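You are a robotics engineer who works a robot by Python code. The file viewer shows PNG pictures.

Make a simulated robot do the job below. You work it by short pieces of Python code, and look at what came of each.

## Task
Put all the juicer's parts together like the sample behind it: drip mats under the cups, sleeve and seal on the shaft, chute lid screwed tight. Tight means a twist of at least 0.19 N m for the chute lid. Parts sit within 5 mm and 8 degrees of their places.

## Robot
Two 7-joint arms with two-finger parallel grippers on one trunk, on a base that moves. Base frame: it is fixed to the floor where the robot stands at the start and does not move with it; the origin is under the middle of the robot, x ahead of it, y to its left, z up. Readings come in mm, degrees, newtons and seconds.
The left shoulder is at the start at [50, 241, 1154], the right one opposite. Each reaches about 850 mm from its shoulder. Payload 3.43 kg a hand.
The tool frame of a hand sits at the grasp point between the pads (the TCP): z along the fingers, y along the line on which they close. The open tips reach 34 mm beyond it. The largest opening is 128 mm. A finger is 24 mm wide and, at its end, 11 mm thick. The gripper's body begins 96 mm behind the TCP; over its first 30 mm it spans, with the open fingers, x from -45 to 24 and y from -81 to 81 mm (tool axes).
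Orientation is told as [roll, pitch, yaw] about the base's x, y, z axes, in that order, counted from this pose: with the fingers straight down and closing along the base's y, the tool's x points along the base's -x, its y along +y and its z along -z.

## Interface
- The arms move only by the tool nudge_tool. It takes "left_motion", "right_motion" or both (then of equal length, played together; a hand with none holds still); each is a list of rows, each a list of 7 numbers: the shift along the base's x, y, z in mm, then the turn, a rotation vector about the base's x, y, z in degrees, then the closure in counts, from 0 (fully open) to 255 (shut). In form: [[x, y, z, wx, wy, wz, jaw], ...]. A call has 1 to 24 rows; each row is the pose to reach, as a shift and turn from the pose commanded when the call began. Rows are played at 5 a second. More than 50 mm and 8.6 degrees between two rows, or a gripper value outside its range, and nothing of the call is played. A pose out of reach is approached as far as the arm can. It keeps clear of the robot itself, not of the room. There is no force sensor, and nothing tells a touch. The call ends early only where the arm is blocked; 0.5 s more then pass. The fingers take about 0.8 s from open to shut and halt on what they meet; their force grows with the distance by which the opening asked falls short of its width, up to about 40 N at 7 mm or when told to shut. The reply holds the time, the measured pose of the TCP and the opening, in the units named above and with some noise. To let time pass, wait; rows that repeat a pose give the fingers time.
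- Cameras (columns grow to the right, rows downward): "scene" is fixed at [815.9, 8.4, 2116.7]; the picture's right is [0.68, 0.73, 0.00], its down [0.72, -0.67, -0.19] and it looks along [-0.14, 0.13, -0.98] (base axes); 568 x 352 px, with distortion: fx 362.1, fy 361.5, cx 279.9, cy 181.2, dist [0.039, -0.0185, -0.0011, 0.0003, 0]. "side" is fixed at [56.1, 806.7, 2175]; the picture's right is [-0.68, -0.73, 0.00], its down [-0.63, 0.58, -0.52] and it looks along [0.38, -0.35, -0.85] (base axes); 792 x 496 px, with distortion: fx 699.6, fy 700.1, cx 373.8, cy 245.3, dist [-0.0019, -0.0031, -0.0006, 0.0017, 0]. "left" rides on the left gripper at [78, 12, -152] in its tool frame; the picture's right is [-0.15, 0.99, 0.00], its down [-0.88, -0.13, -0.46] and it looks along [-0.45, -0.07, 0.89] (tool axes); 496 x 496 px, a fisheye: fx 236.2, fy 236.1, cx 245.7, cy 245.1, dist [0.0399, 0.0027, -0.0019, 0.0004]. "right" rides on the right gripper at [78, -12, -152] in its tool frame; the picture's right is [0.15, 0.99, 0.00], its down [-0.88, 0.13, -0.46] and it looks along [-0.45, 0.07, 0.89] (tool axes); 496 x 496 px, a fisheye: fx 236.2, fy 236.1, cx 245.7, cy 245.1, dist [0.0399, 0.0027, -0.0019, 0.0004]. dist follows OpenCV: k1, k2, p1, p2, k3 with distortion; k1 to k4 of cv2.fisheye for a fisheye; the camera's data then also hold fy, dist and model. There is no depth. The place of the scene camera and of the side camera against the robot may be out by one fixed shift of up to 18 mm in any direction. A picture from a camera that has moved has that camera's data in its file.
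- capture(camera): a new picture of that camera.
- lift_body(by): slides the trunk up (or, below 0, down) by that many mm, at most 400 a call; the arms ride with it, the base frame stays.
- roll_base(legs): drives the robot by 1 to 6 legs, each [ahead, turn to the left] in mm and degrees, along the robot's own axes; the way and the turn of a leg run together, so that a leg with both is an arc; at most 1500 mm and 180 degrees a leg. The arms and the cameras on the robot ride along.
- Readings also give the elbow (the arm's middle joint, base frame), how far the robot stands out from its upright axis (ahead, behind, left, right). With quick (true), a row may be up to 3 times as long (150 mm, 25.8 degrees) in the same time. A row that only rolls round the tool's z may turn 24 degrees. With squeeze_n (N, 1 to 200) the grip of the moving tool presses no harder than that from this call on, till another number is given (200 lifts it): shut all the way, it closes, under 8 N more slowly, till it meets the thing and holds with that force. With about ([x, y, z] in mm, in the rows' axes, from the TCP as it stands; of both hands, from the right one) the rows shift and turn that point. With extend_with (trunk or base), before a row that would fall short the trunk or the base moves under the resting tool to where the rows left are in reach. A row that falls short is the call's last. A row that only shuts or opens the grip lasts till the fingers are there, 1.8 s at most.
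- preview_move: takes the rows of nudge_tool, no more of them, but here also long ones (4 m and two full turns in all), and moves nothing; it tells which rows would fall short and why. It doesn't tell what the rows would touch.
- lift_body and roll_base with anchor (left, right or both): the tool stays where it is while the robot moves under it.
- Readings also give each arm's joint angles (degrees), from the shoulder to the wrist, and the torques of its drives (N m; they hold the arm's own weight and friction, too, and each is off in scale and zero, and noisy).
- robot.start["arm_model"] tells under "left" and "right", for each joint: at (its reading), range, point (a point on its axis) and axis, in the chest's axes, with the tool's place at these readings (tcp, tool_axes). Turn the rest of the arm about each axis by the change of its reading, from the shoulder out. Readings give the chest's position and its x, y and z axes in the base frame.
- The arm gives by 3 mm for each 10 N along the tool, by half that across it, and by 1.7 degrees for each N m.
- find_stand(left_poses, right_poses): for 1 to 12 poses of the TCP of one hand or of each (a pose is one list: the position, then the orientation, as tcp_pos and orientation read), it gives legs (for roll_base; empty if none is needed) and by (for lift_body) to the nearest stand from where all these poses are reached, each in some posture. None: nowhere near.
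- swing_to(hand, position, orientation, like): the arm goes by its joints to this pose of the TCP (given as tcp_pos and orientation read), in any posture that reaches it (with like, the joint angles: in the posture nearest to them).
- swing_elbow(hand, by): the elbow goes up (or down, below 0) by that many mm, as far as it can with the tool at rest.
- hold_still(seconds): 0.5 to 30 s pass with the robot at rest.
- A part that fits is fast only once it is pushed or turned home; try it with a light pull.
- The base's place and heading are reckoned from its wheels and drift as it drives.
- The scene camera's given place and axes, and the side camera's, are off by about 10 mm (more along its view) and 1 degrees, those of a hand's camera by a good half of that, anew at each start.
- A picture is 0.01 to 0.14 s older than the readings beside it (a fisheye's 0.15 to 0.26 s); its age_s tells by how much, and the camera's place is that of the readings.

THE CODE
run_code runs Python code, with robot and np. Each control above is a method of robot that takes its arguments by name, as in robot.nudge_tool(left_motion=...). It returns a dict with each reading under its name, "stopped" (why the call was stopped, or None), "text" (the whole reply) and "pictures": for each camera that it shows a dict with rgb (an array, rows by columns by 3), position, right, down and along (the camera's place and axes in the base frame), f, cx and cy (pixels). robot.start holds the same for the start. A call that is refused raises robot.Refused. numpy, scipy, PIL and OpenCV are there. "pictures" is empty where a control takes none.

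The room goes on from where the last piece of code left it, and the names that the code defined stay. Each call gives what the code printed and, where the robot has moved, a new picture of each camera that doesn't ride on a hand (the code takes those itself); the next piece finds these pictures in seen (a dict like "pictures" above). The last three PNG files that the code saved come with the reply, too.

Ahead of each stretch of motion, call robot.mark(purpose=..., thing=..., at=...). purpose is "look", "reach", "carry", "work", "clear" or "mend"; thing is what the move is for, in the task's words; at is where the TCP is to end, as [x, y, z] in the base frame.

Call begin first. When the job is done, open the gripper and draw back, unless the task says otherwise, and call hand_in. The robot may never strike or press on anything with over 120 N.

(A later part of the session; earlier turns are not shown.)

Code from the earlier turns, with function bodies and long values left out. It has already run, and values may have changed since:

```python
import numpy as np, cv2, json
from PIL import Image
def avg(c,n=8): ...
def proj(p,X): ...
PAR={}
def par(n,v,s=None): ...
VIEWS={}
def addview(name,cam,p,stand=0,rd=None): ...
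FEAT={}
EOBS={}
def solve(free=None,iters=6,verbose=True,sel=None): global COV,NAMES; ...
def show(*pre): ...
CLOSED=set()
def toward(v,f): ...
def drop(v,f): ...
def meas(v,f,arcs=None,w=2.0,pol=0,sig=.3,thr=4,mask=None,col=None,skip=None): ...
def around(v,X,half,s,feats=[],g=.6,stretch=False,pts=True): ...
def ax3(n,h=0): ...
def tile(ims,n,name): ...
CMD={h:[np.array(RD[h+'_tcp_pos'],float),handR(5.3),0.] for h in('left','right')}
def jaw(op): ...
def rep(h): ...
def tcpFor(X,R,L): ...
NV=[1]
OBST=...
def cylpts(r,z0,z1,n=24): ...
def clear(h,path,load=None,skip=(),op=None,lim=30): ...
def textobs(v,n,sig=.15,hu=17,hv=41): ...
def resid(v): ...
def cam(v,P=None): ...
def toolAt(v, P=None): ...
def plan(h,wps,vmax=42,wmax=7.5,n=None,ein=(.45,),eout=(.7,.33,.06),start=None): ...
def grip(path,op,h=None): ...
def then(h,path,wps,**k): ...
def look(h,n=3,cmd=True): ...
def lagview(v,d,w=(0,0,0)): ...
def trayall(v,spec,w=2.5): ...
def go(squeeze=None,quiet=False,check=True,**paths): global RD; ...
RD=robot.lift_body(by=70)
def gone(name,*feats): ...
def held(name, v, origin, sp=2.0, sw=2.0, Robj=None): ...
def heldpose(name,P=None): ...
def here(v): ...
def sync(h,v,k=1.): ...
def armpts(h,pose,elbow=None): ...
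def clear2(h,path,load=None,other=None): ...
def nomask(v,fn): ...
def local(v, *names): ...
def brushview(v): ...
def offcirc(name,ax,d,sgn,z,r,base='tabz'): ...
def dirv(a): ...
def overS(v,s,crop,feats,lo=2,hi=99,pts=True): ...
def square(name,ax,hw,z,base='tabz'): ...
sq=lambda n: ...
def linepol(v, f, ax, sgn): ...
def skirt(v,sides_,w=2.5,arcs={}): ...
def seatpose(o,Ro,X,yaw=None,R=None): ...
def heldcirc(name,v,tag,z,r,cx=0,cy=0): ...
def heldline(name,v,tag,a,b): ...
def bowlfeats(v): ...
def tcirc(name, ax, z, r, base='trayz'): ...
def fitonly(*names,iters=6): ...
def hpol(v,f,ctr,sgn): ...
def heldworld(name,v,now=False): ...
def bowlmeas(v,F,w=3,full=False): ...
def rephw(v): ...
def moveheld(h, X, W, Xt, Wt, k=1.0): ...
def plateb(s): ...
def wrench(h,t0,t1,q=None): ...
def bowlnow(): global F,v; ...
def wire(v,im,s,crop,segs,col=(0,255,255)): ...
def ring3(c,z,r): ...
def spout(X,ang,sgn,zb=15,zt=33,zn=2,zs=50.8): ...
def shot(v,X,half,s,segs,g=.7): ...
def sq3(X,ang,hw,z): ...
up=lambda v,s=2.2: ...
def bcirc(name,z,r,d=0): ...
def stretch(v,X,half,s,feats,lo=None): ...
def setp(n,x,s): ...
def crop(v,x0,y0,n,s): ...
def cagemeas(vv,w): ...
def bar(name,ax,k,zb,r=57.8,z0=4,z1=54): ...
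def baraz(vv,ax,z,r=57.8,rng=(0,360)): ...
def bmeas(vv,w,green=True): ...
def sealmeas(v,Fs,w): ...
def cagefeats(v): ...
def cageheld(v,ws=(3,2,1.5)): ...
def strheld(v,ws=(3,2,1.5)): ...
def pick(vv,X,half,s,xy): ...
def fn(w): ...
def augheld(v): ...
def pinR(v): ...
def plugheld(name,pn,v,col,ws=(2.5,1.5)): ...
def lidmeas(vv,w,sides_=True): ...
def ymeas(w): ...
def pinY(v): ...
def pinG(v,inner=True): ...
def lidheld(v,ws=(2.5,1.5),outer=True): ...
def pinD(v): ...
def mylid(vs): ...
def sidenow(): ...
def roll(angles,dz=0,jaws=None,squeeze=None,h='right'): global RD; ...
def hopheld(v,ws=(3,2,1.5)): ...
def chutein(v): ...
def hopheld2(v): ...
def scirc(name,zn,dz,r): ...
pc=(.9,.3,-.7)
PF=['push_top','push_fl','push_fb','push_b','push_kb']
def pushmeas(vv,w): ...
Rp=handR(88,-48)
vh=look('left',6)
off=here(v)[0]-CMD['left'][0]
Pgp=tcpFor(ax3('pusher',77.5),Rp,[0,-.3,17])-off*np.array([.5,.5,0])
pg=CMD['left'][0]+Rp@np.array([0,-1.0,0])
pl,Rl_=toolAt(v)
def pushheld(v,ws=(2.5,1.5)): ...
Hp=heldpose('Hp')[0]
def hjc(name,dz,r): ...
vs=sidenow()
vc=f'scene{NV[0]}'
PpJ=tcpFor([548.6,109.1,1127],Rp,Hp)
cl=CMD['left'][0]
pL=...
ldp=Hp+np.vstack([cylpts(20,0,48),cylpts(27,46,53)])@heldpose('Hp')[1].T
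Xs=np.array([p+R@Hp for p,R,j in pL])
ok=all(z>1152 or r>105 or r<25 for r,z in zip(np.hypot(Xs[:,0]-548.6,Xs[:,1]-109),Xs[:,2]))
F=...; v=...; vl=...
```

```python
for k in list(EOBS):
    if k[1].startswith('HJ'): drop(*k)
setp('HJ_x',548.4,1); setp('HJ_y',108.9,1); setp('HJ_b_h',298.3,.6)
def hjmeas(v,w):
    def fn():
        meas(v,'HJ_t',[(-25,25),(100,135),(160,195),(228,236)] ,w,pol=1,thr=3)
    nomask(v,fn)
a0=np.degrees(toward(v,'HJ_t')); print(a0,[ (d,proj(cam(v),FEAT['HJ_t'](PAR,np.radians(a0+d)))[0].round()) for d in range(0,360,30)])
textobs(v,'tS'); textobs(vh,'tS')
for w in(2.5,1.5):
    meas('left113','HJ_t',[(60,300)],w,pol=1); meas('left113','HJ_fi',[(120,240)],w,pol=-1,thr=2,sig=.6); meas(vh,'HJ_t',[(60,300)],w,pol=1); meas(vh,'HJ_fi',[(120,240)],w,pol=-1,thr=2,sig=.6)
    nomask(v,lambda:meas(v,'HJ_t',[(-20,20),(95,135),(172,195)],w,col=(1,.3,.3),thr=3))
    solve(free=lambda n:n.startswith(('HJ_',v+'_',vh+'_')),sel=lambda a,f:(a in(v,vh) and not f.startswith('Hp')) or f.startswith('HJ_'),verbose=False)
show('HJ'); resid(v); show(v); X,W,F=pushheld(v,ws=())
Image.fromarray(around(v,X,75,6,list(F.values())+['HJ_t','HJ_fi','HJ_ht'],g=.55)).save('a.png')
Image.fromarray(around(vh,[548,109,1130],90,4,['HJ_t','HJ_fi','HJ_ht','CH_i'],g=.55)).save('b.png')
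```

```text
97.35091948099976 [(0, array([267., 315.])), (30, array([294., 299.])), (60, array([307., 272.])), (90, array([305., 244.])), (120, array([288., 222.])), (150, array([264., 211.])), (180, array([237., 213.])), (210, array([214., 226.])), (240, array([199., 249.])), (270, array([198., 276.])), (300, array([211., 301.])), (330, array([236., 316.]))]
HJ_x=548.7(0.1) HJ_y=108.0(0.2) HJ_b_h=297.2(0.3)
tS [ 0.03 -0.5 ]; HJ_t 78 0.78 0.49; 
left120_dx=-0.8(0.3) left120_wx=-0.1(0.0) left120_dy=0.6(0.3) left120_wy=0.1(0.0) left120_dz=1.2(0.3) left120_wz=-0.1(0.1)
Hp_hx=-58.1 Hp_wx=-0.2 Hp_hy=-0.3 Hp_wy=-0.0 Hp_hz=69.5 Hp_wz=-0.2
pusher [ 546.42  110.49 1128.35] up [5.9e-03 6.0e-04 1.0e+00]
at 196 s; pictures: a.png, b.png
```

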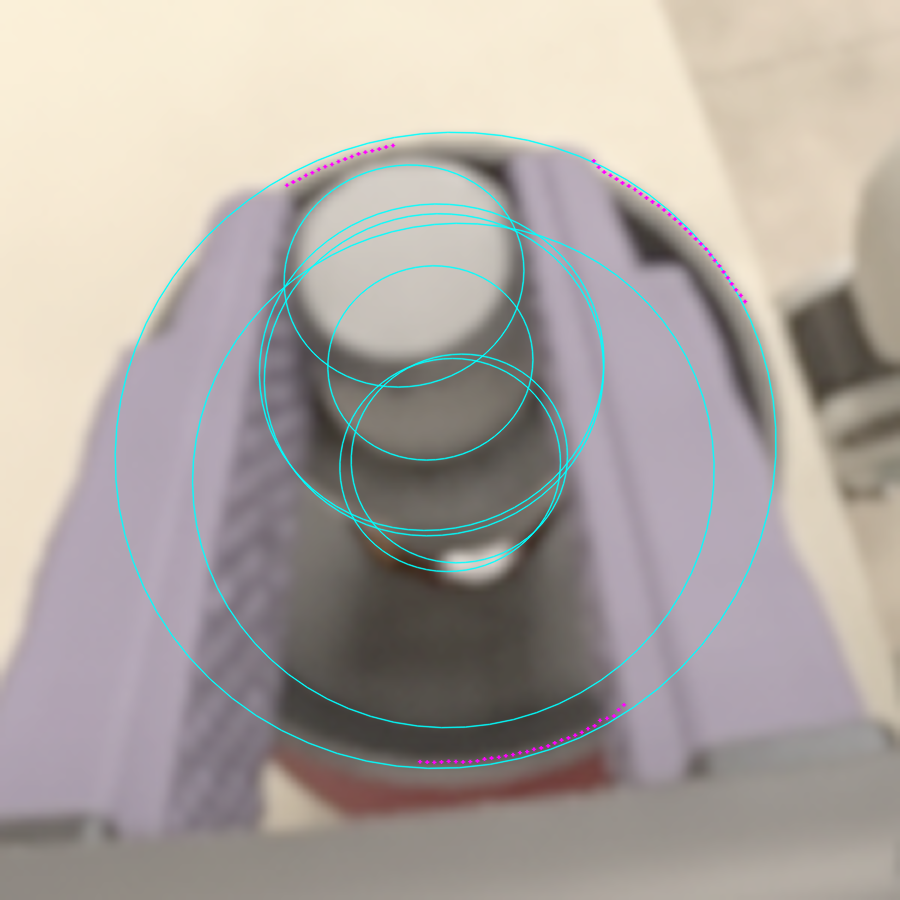

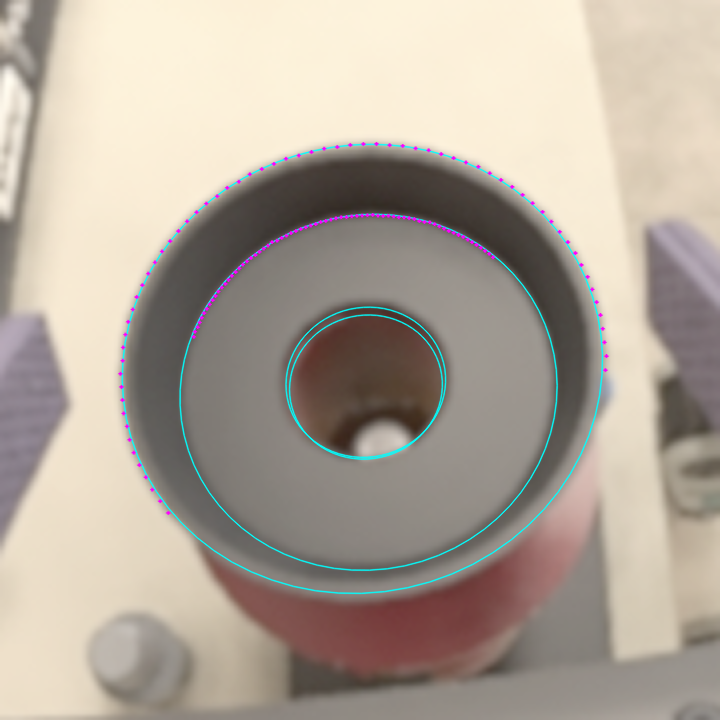

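```python
par('hop_ti_r',56.3,1.5); hjc('HJ_ti','hop_t_h','hop_ti_r')
def hjfit(v):
    for k in list(EOBS):
        if k[0]==v and k[1].startswith('HJ'): drop(*k)
    for w in(3,2,1.5):
        def fn():
            meas(v,'HJ_t',[(98,132),(160,192)],w,col=(.6,.5,.1),thr=5); meas(v,'HJ_ti',[(-15,30)],w,pol=1,thr=2); meas(v,'HJ_ht',[(-35,45)],w,col=(-1,0,.6),thr=1)
        nomask(v,fn)
        for vv in(vh,'left113'): meas(vv,'HJ_ti',[(-40,40)],w,pol=1,thr=1.5); meas(vv,'HJ_ht',[(-60,60)],w,col=(-1,0,.6),thr=1)
        solve(free=lambda n:n.startswith(('HJ_',v+'_',vh+'_','hop_ti')),sel=lambda a,f:(a in(v,vh) and not f.startswith('Hp')) or f.startswith('HJ_'),verbose=False)
    show('HJ','hop_ti'); resid(v); show(v)
for a in 'xyz': PAR[f'{v}_d{a}']=0; PAR[f'{v}_w{a}']=0
hjfit(v); X,W,F=pushheld(v,ws=())
Image.fromarray(around(v,X,75,6,list(F.values())+['HJ_t','HJ_ti','HJ_ht'],g=.55)).save('a.png')
```

```text
HJ_x=548.8(0.1) HJ_y=108.1(0.1) HJ_b_h=297.4(0.2)
hop_ti_r=56.5(0.1)
tS [0.21 0.03]; HJ_t 48 0.24 0.11; HJ_ti 27 -0.1 0.15; HJ_ht 16 0.46 0.54; 
left120_dx=-0.3(0.2) left120_wx=-0.1(0.0) left120_dy=-0.9(0.2) left120_wy=0.1(0.0) left120_dz=0.6(0.3) left120_wz=-0.0(0.1)
Hp_hx=-58.1 Hp_wx=-0.2 Hp_hy=-0.3 Hp_wy=-0.0 Hp_hz=69.5 Hp_wz=-0.2
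pusher [ 547.02  108.77 1127.86] up [0.0057 0.0017 1.    ]
at 196 s; pictures: a.png
```

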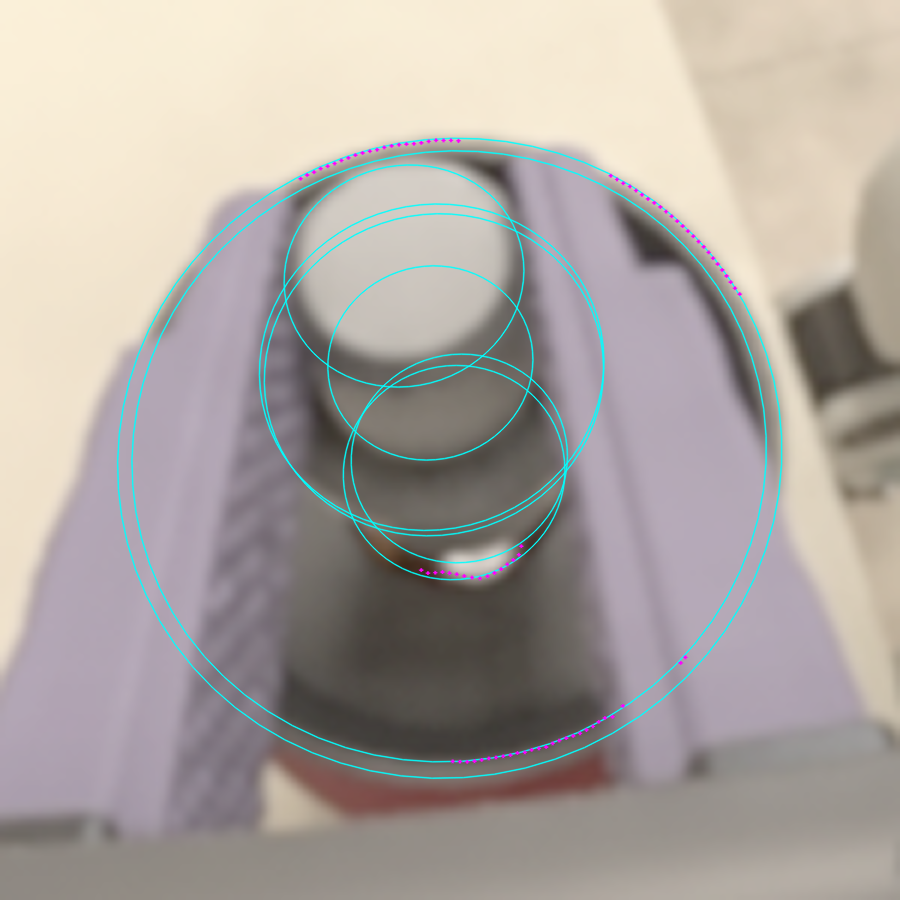

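```python
c=CMD['left'][0]+np.array([1.5,-.4,0]); j=CMD['left'][2]
pL=[(c+[0,0,z],Rp,j) for z in(-3,-7,-11,-14,-15.5,-15.8)]
T0=list(RD['left_joint torques'])
robot.mark(purpose='carry',thing='pusher',at=[float(x) for x in pL[-1][0]])
go(left=pL)
print(wrench('left',T0,RD['left_joint torques']))
vl=look('left',8,cmd=False); v=vl; textobs(v,'tS'); hjfit(v); X,W,F=pushheld(v,ws=())
Image.fromarray(np.hstack([around(v,X,75,4.7,ff,g=.55) for ff in([],list(F.values())+['HJ_t','HJ_ti','HJ_ht'])])).save('a.png')
```

```text
left t 197.8 pos [ 549.5  122.  1200.4] err [-0.7  0.6 -0.4] [-0.1  0.   0.1] open 30.3 q [120.7, 59.7, -99.8, 118.3, -36.5, 60.8, -45.1] elbow [361.4, 523.9, 1314.1] tq [8.94, -2.5, 5.74, -2.73, 0.59, -0.68, -0.04] chest [209.5, 9.1, 1226.5]
[-0.28  0.69  0.34  0.03 -0.06  0.01]
left121 tool-cmd [-1.35  0.26 -0.05] [-0.08  0.01  0.05]
HJ_x=548.8(0.1) HJ_y=108.0(0.1) HJ_b_h=297.2(0.2)
hop_ti_r=56.6(0.1)
tS [0.85 0.01]; HJ_t 52 0.1 0.25; HJ_ti 29 -0.05 0.48; HJ_ht 20 0.46 0.64; 
left121_dx=-0.0(0.2) left121_wx=-0.0(0.0) left121_dy=-0.0(0.2) left121_wy=0.0(0.0) left121_dz=0.2(0.3) left121_wz=-0.0(0.1)
Hp_hx=-58.1 Hp_wx=-0.2 Hp_hy=-0.3 Hp_wy=-0.0 Hp_hz=69.5 Hp_wz=-0.2
pusher [ 548.54  108.8  1111.34] up [4.5e-03 3.0e-04 1.0e+00]
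at 198 s; pictures: scene, side, a.png
```

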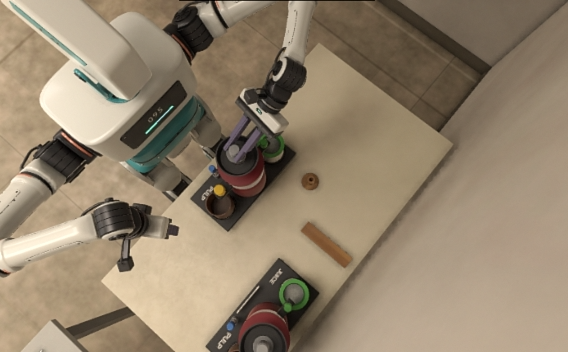

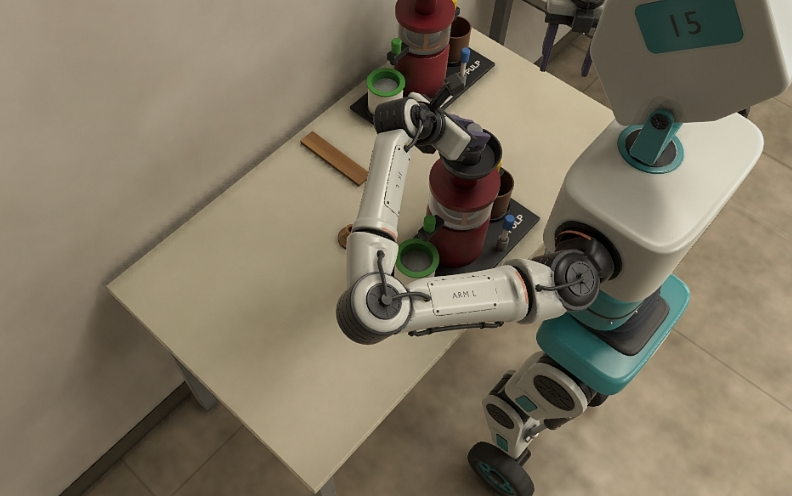

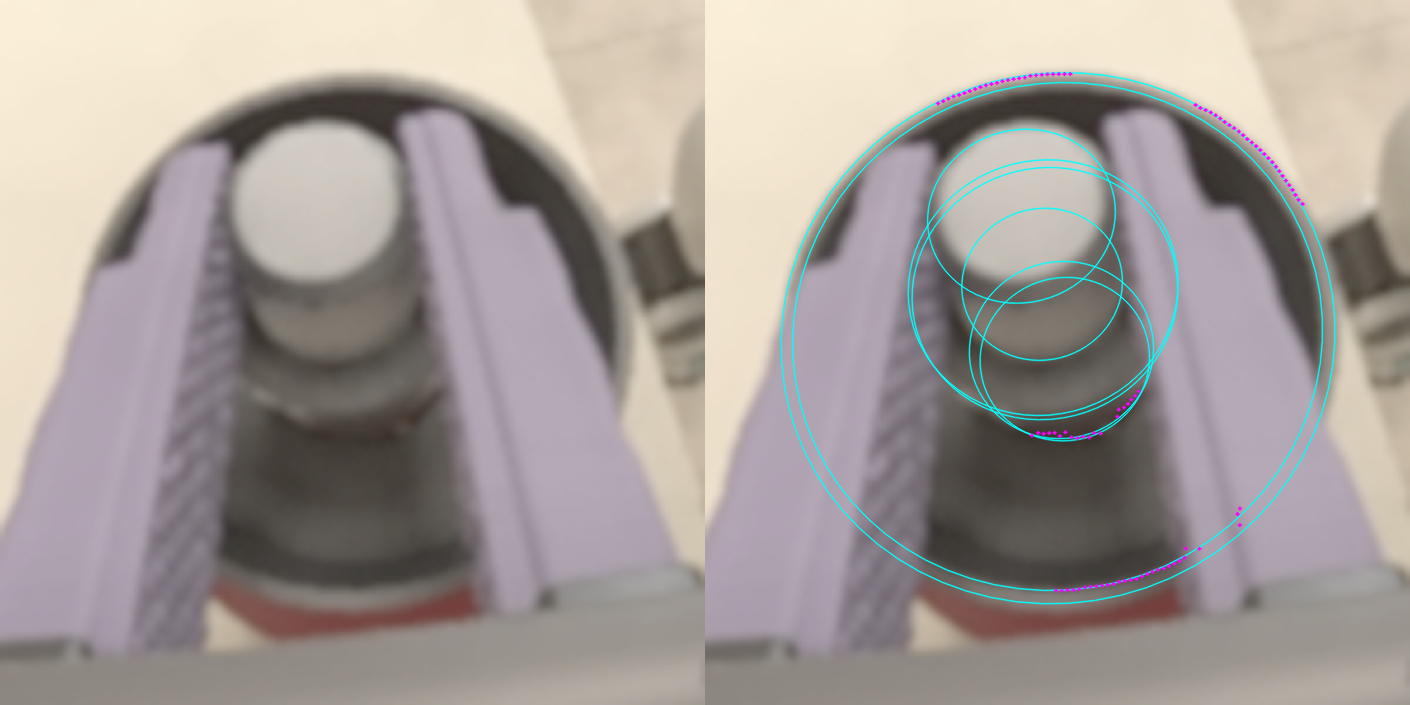

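```python
c=CMD['left'][0].copy()
pL=plan('left',[(c+[.2,0,-46.5],Rp)],vmax=12,ein=(.5,),eout=(.7,.4,.15,.03))
robot.mark(purpose='work',thing='pusher',at=[float(x) for x in pL[-1][0]])
go(left=pL)
print(len(pL),wrench('left',T0,RD['left_joint torques']))
vl=look('left',8,cmd=False); v=vl; textobs(v,'tS'); local(v); X,W,F=pushheld(v,ws=())
Image.fromarray(np.hstack([around(v,X+[0,0,60],90,3.9,ff,g=.55) for ff in([],list(F.values())+['HJ_t','HJ_ti','HJ_ht'])])).save('a.png')
```

```text
left t 199.6 pos [ 548.3  122.4 1159.5] err [-2.1  1.   5.2] [-0.1  0.2  0.1] open 30.3 q [116.6, 61.0, -103.1, 121.1, -40.1, 56.2, -47.9] elbow [362.4, 527.7, 1302.0] tq [4.58, -2.85, 1.64, -1.42, -1.28, 0.05, -0.19] chest [208.2, 8.2, 1228.4]
8 [-1.86  2.31 15.4   0.35  0.34 -0.22]
left122 tool-cmd [-1.88  0.31  5.57] [-0.06  0.14  0.1 ]
Hp_hx=-58.1 Hp_wx=-0.2 Hp_hy=-0.3 Hp_wy=-0.0 Hp_hz=69.5 Hp_wz=-0.2
pusher [ 548.14  108.6  1070.38] up [6.e-03 6.e-04 1.e+00]
at 200 s; pictures: scene, side, a.png
```

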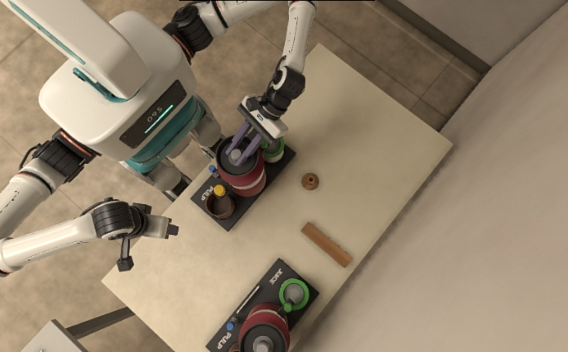

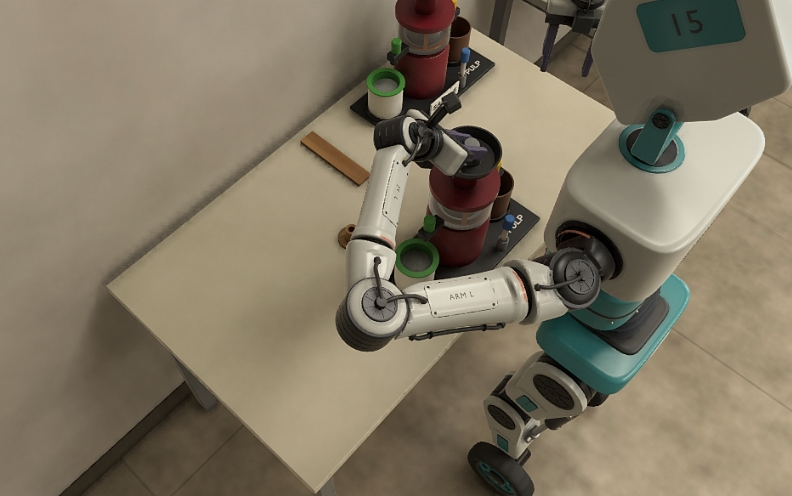

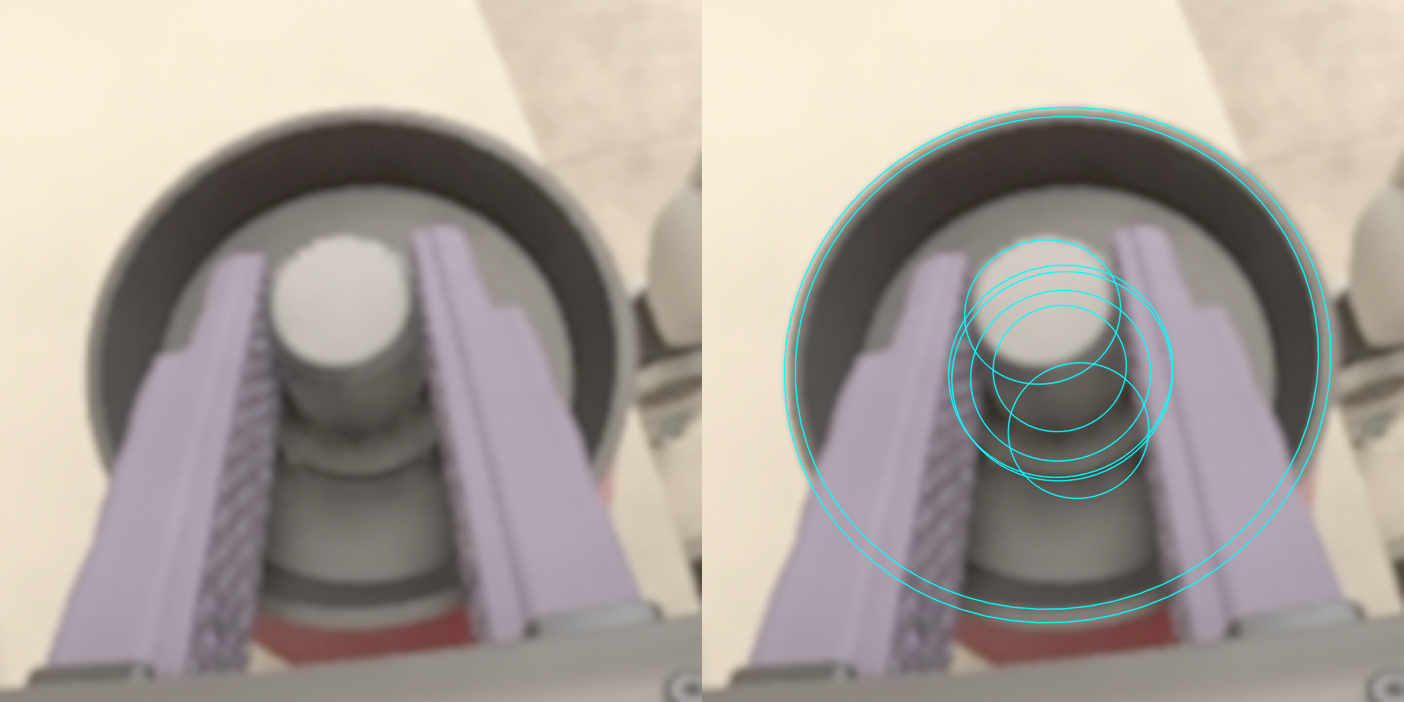

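```python
c=CMD['left'][0].copy()
pA=[(c+[-.8,.3,4.6],Rp,CMD['left'][2])]; pA=grip(pA,48)
Pend=np.array([575,275,1262.])
pA=then('left',pA,[(c+[0,28,48],Rp,jaw(56)),(Pend,Rp,jaw(100))])
OBST['knobJ']=('J',320,355,16); clear('left',pA[2:]); print(len(pA))
robot.mark(purpose='clear',thing='pusher',at=[float(x) for x in Pend])
go(left=pA)
vl=look('left',8); vr=look('right',6); vs=sidenow(); NV[0]+=1; vc=f'scene{NV[0]}'; addview(vc,'scene',avg('scene',8),1,RD)
Image.fromarray(up(vl)).save('l.png')
Image.fromarray(cv2.resize(VIEWS[vs]['p']['rgb'][0:340,340:560],None,fx=4,fy=4,interpolation=cv2.INTER_CUBIC)).save('a.png')
Image.fromarray(cv2.resize(VIEWS[vc]['p']['rgb'][110:352,180:370],None,fx=5,fy=5,interpolation=cv2.INTER_CUBIC)).save('b.png')
```

```text
clear 8 rows {'finger/hopJ': (-11.8, 0.0), 'finger/knobJ': (-1.4, 0.0), 'finger/chuteJ': (15.2, 0.0)}
10
left t 202.4 pos [ 571.9  274.2 1262. ] err [-3.1 -0.8  0. ] [-0.2  0.   0.2] open 99.1 q [123.3, 69.1, -96.3, 96.0, -31.2, 90.3, -58.3] elbow [320.7, 546.4, 1294.6] tq [9.03, -3.91, 5.77, -1.76, 0.65, -0.25, -0.05] chest [210.0, 7.9, 1226.6]
left123 tool-cmd [-3.78 -0.6  -0.15] [-0.16 -0.01  0.09]
right124 tool-cmd [ 1.19 -0.3  -0.6 ] [0.   0.03 0.01]
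at 202 s; pictures: scene, side, l.png, a.png, b.png
```

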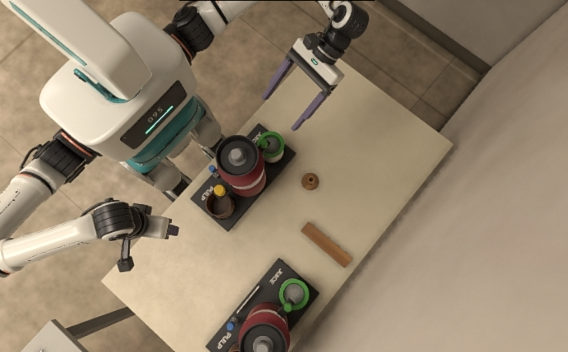

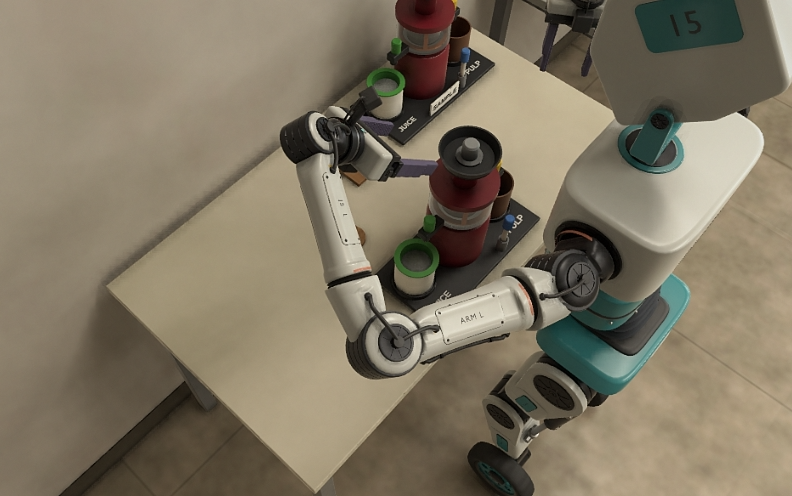

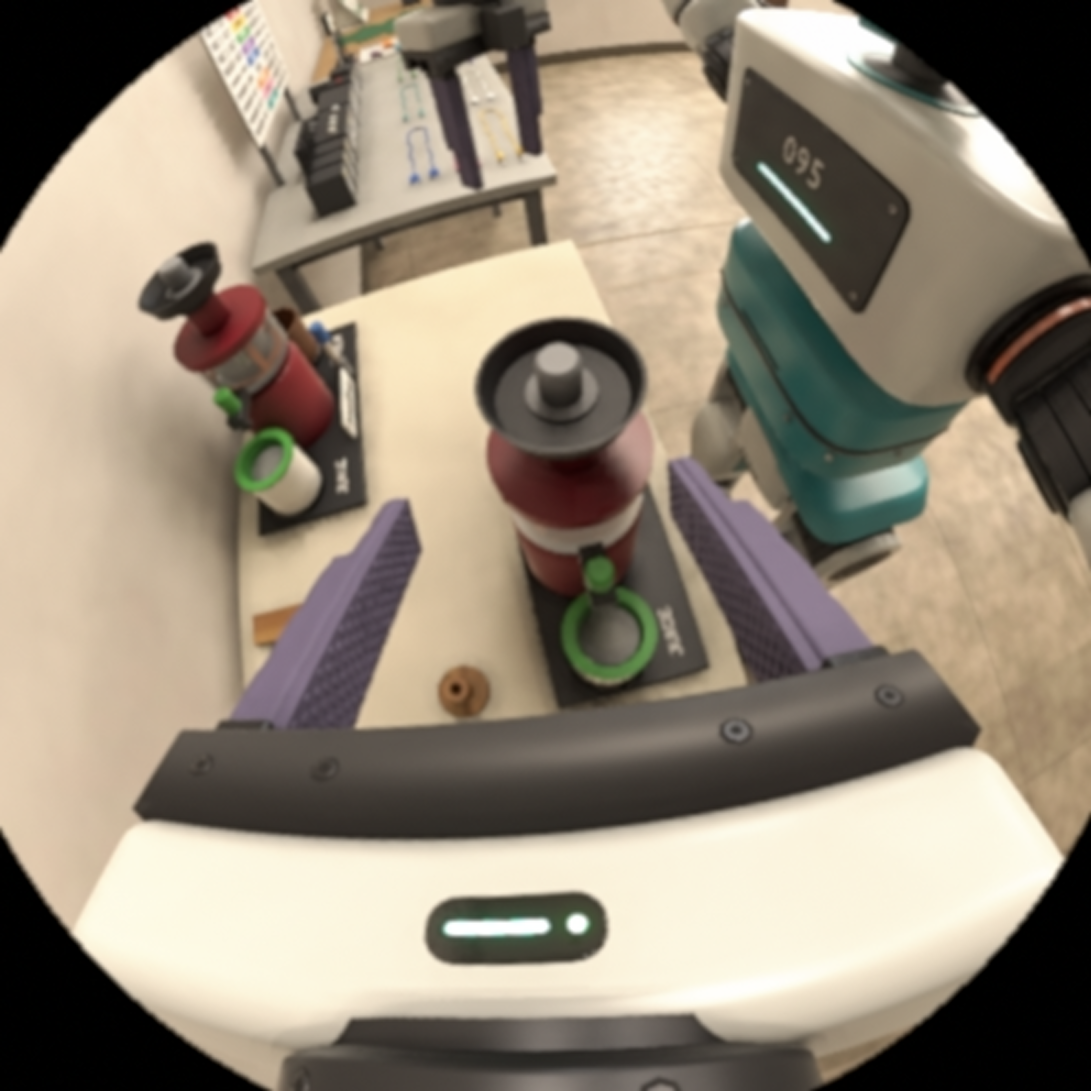

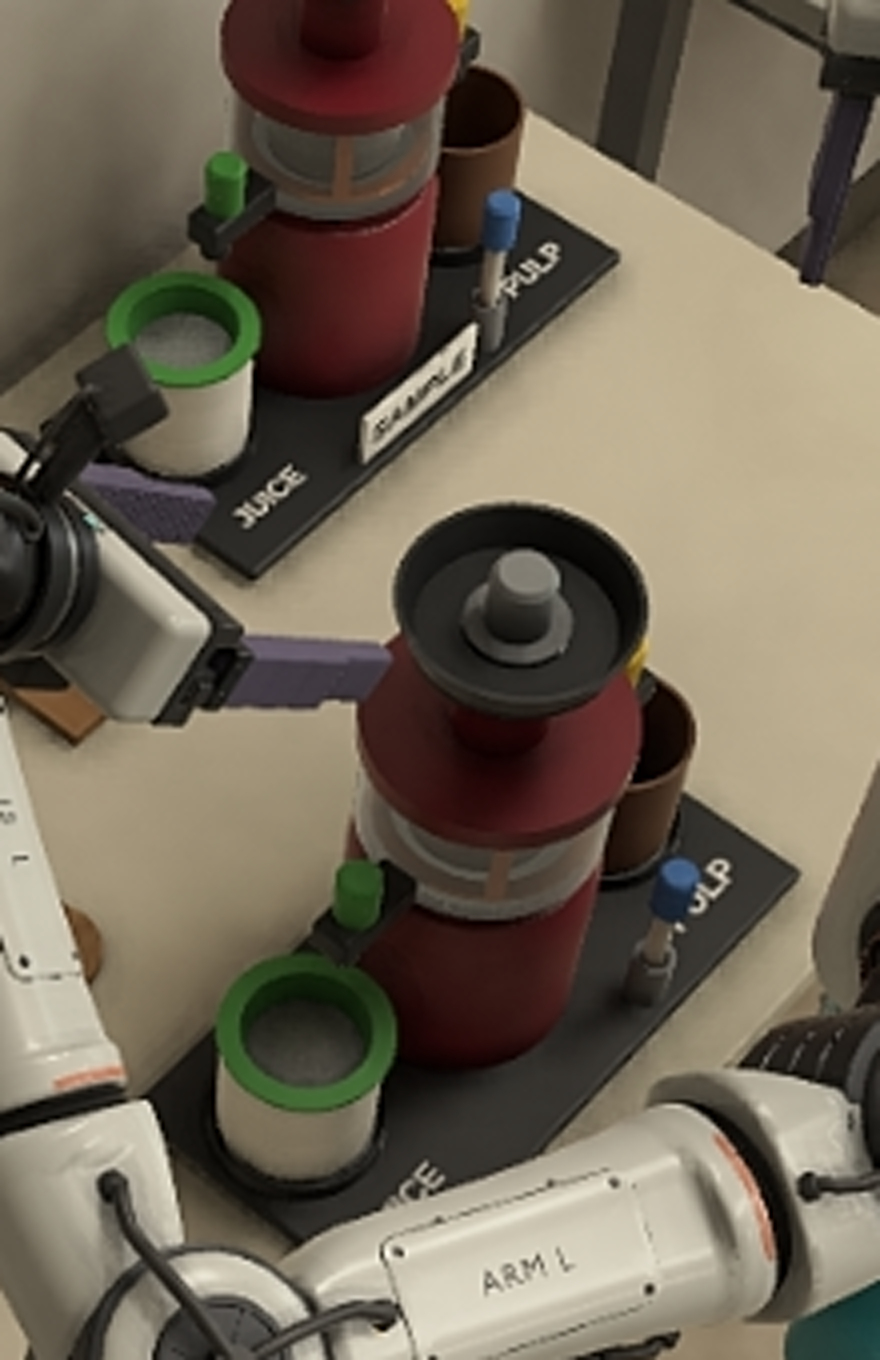

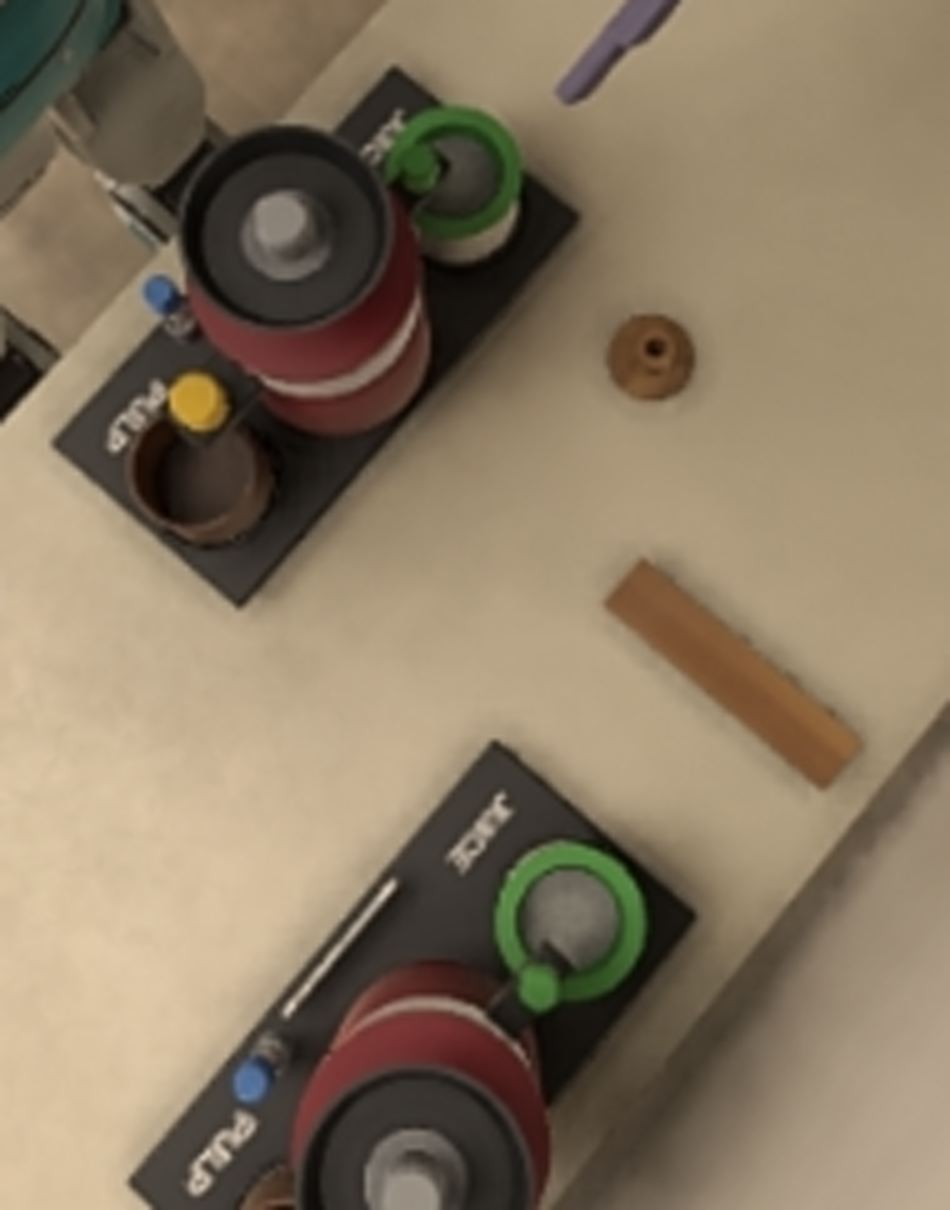

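```python
from PIL import Image
import numpy as np
outs={}
for cam in ["side","scene","left"]:
    r=robot.capture(camera=cam)
    p=r["pictures"][cam]
    outs[cam]=p
    im=Image.fromarray(np.asarray(p["rgb"]).astype(np.uint8))
    im=im.resize((im.width*2,im.height*2),Image.LANCZOS)
    im.save(f"final_{cam}.png")
print(r["text"][:1500])
```

```text
taken
at 202 s; pictures: final_side.png, final_scene.png, final_left.png
```

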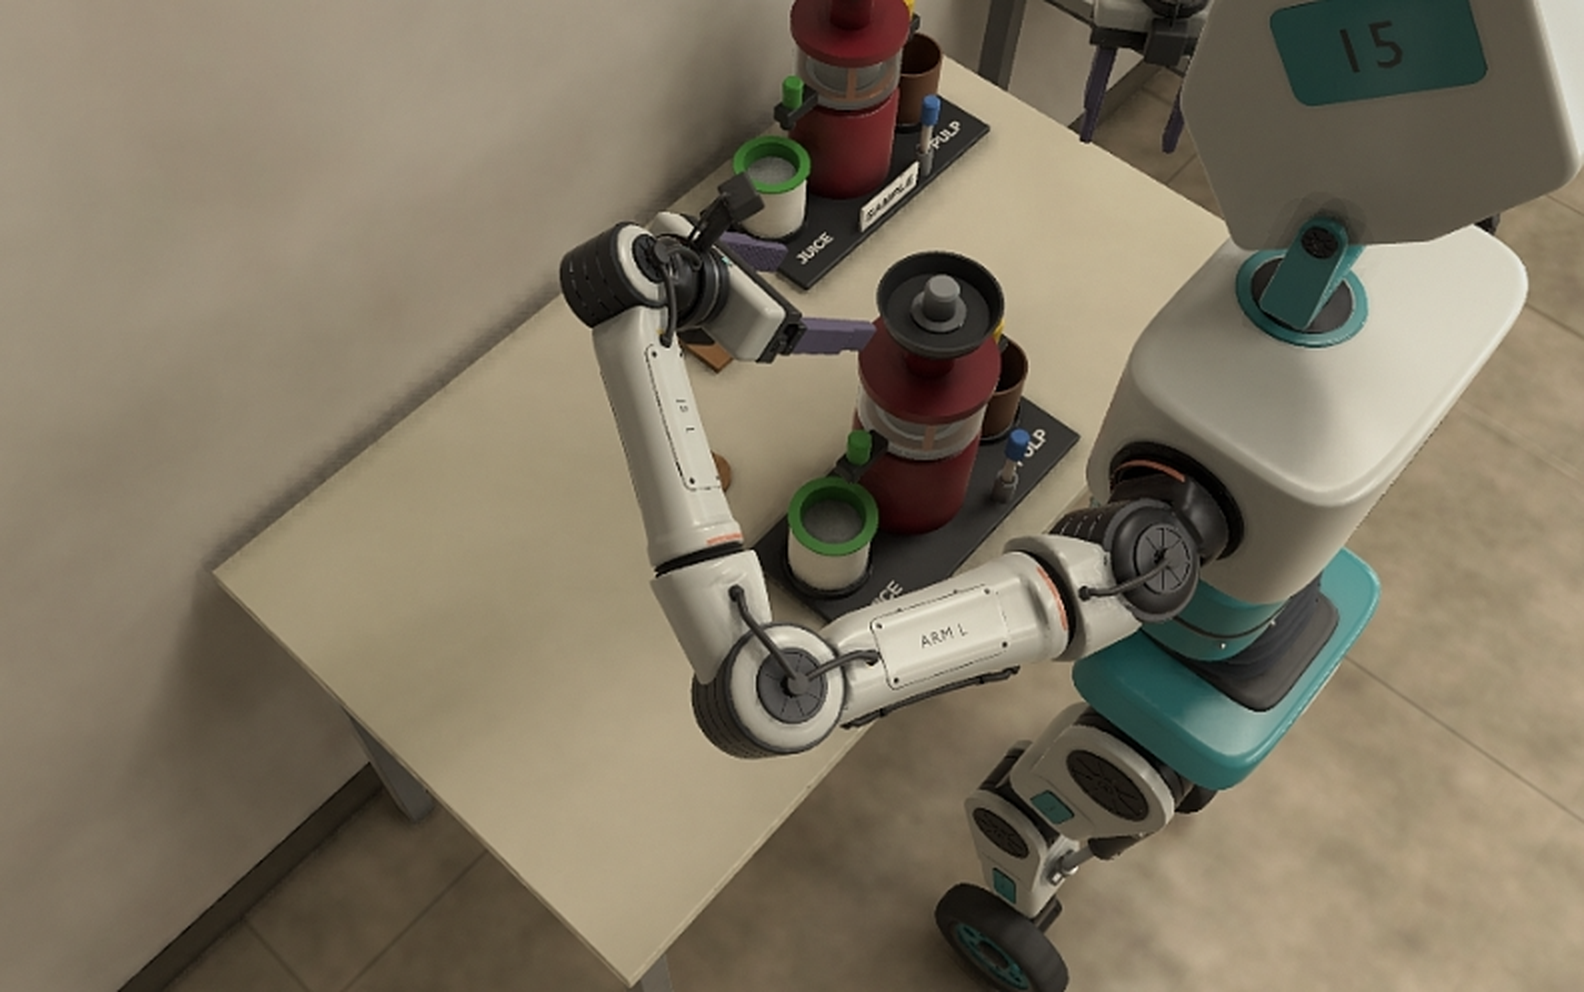

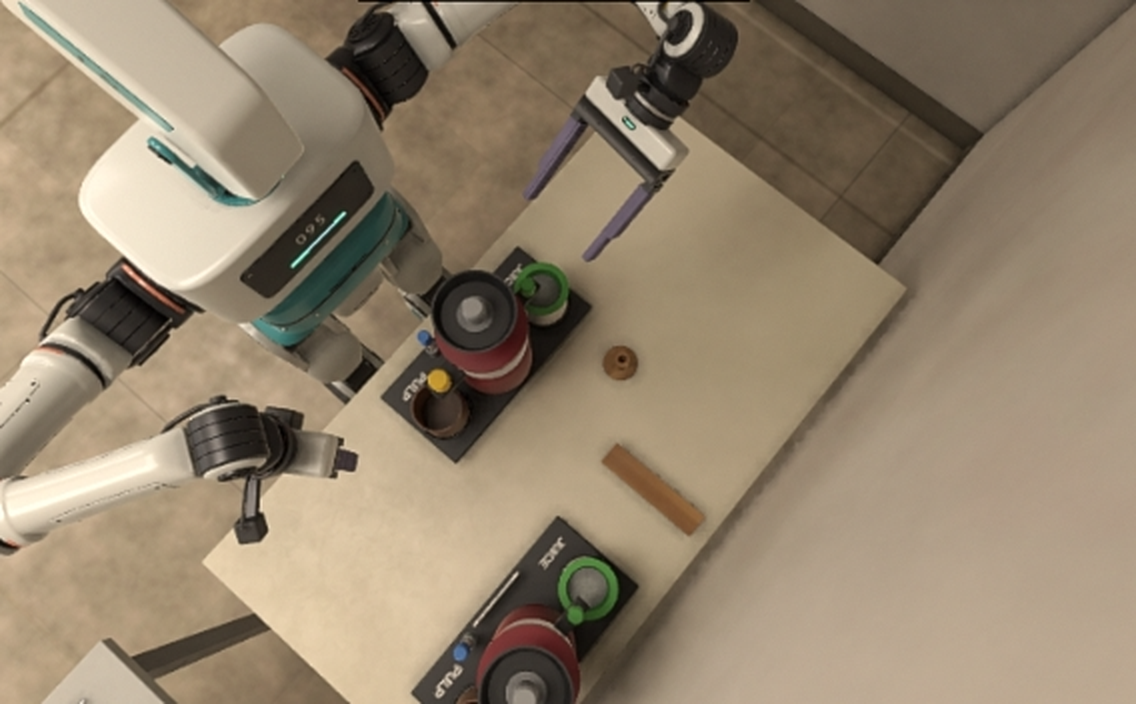

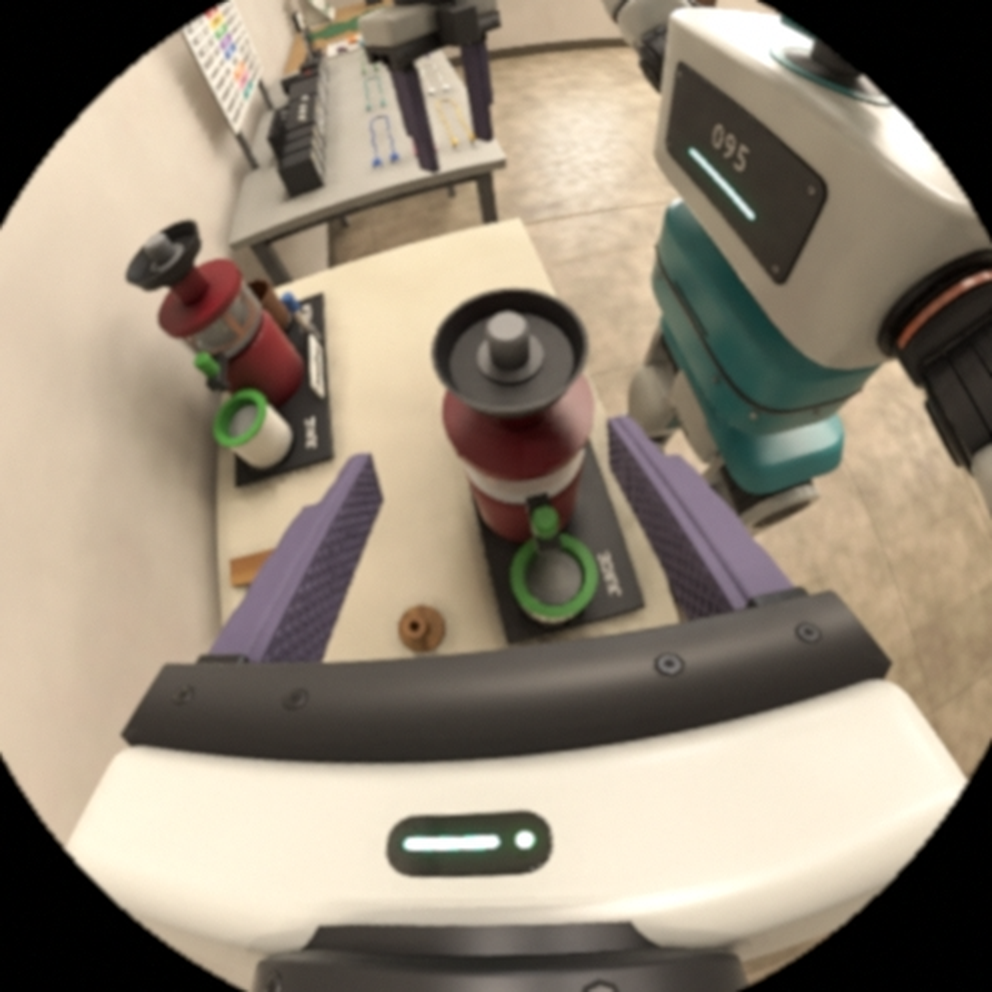

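Request:
hand_in()

```text
Handed in.
```

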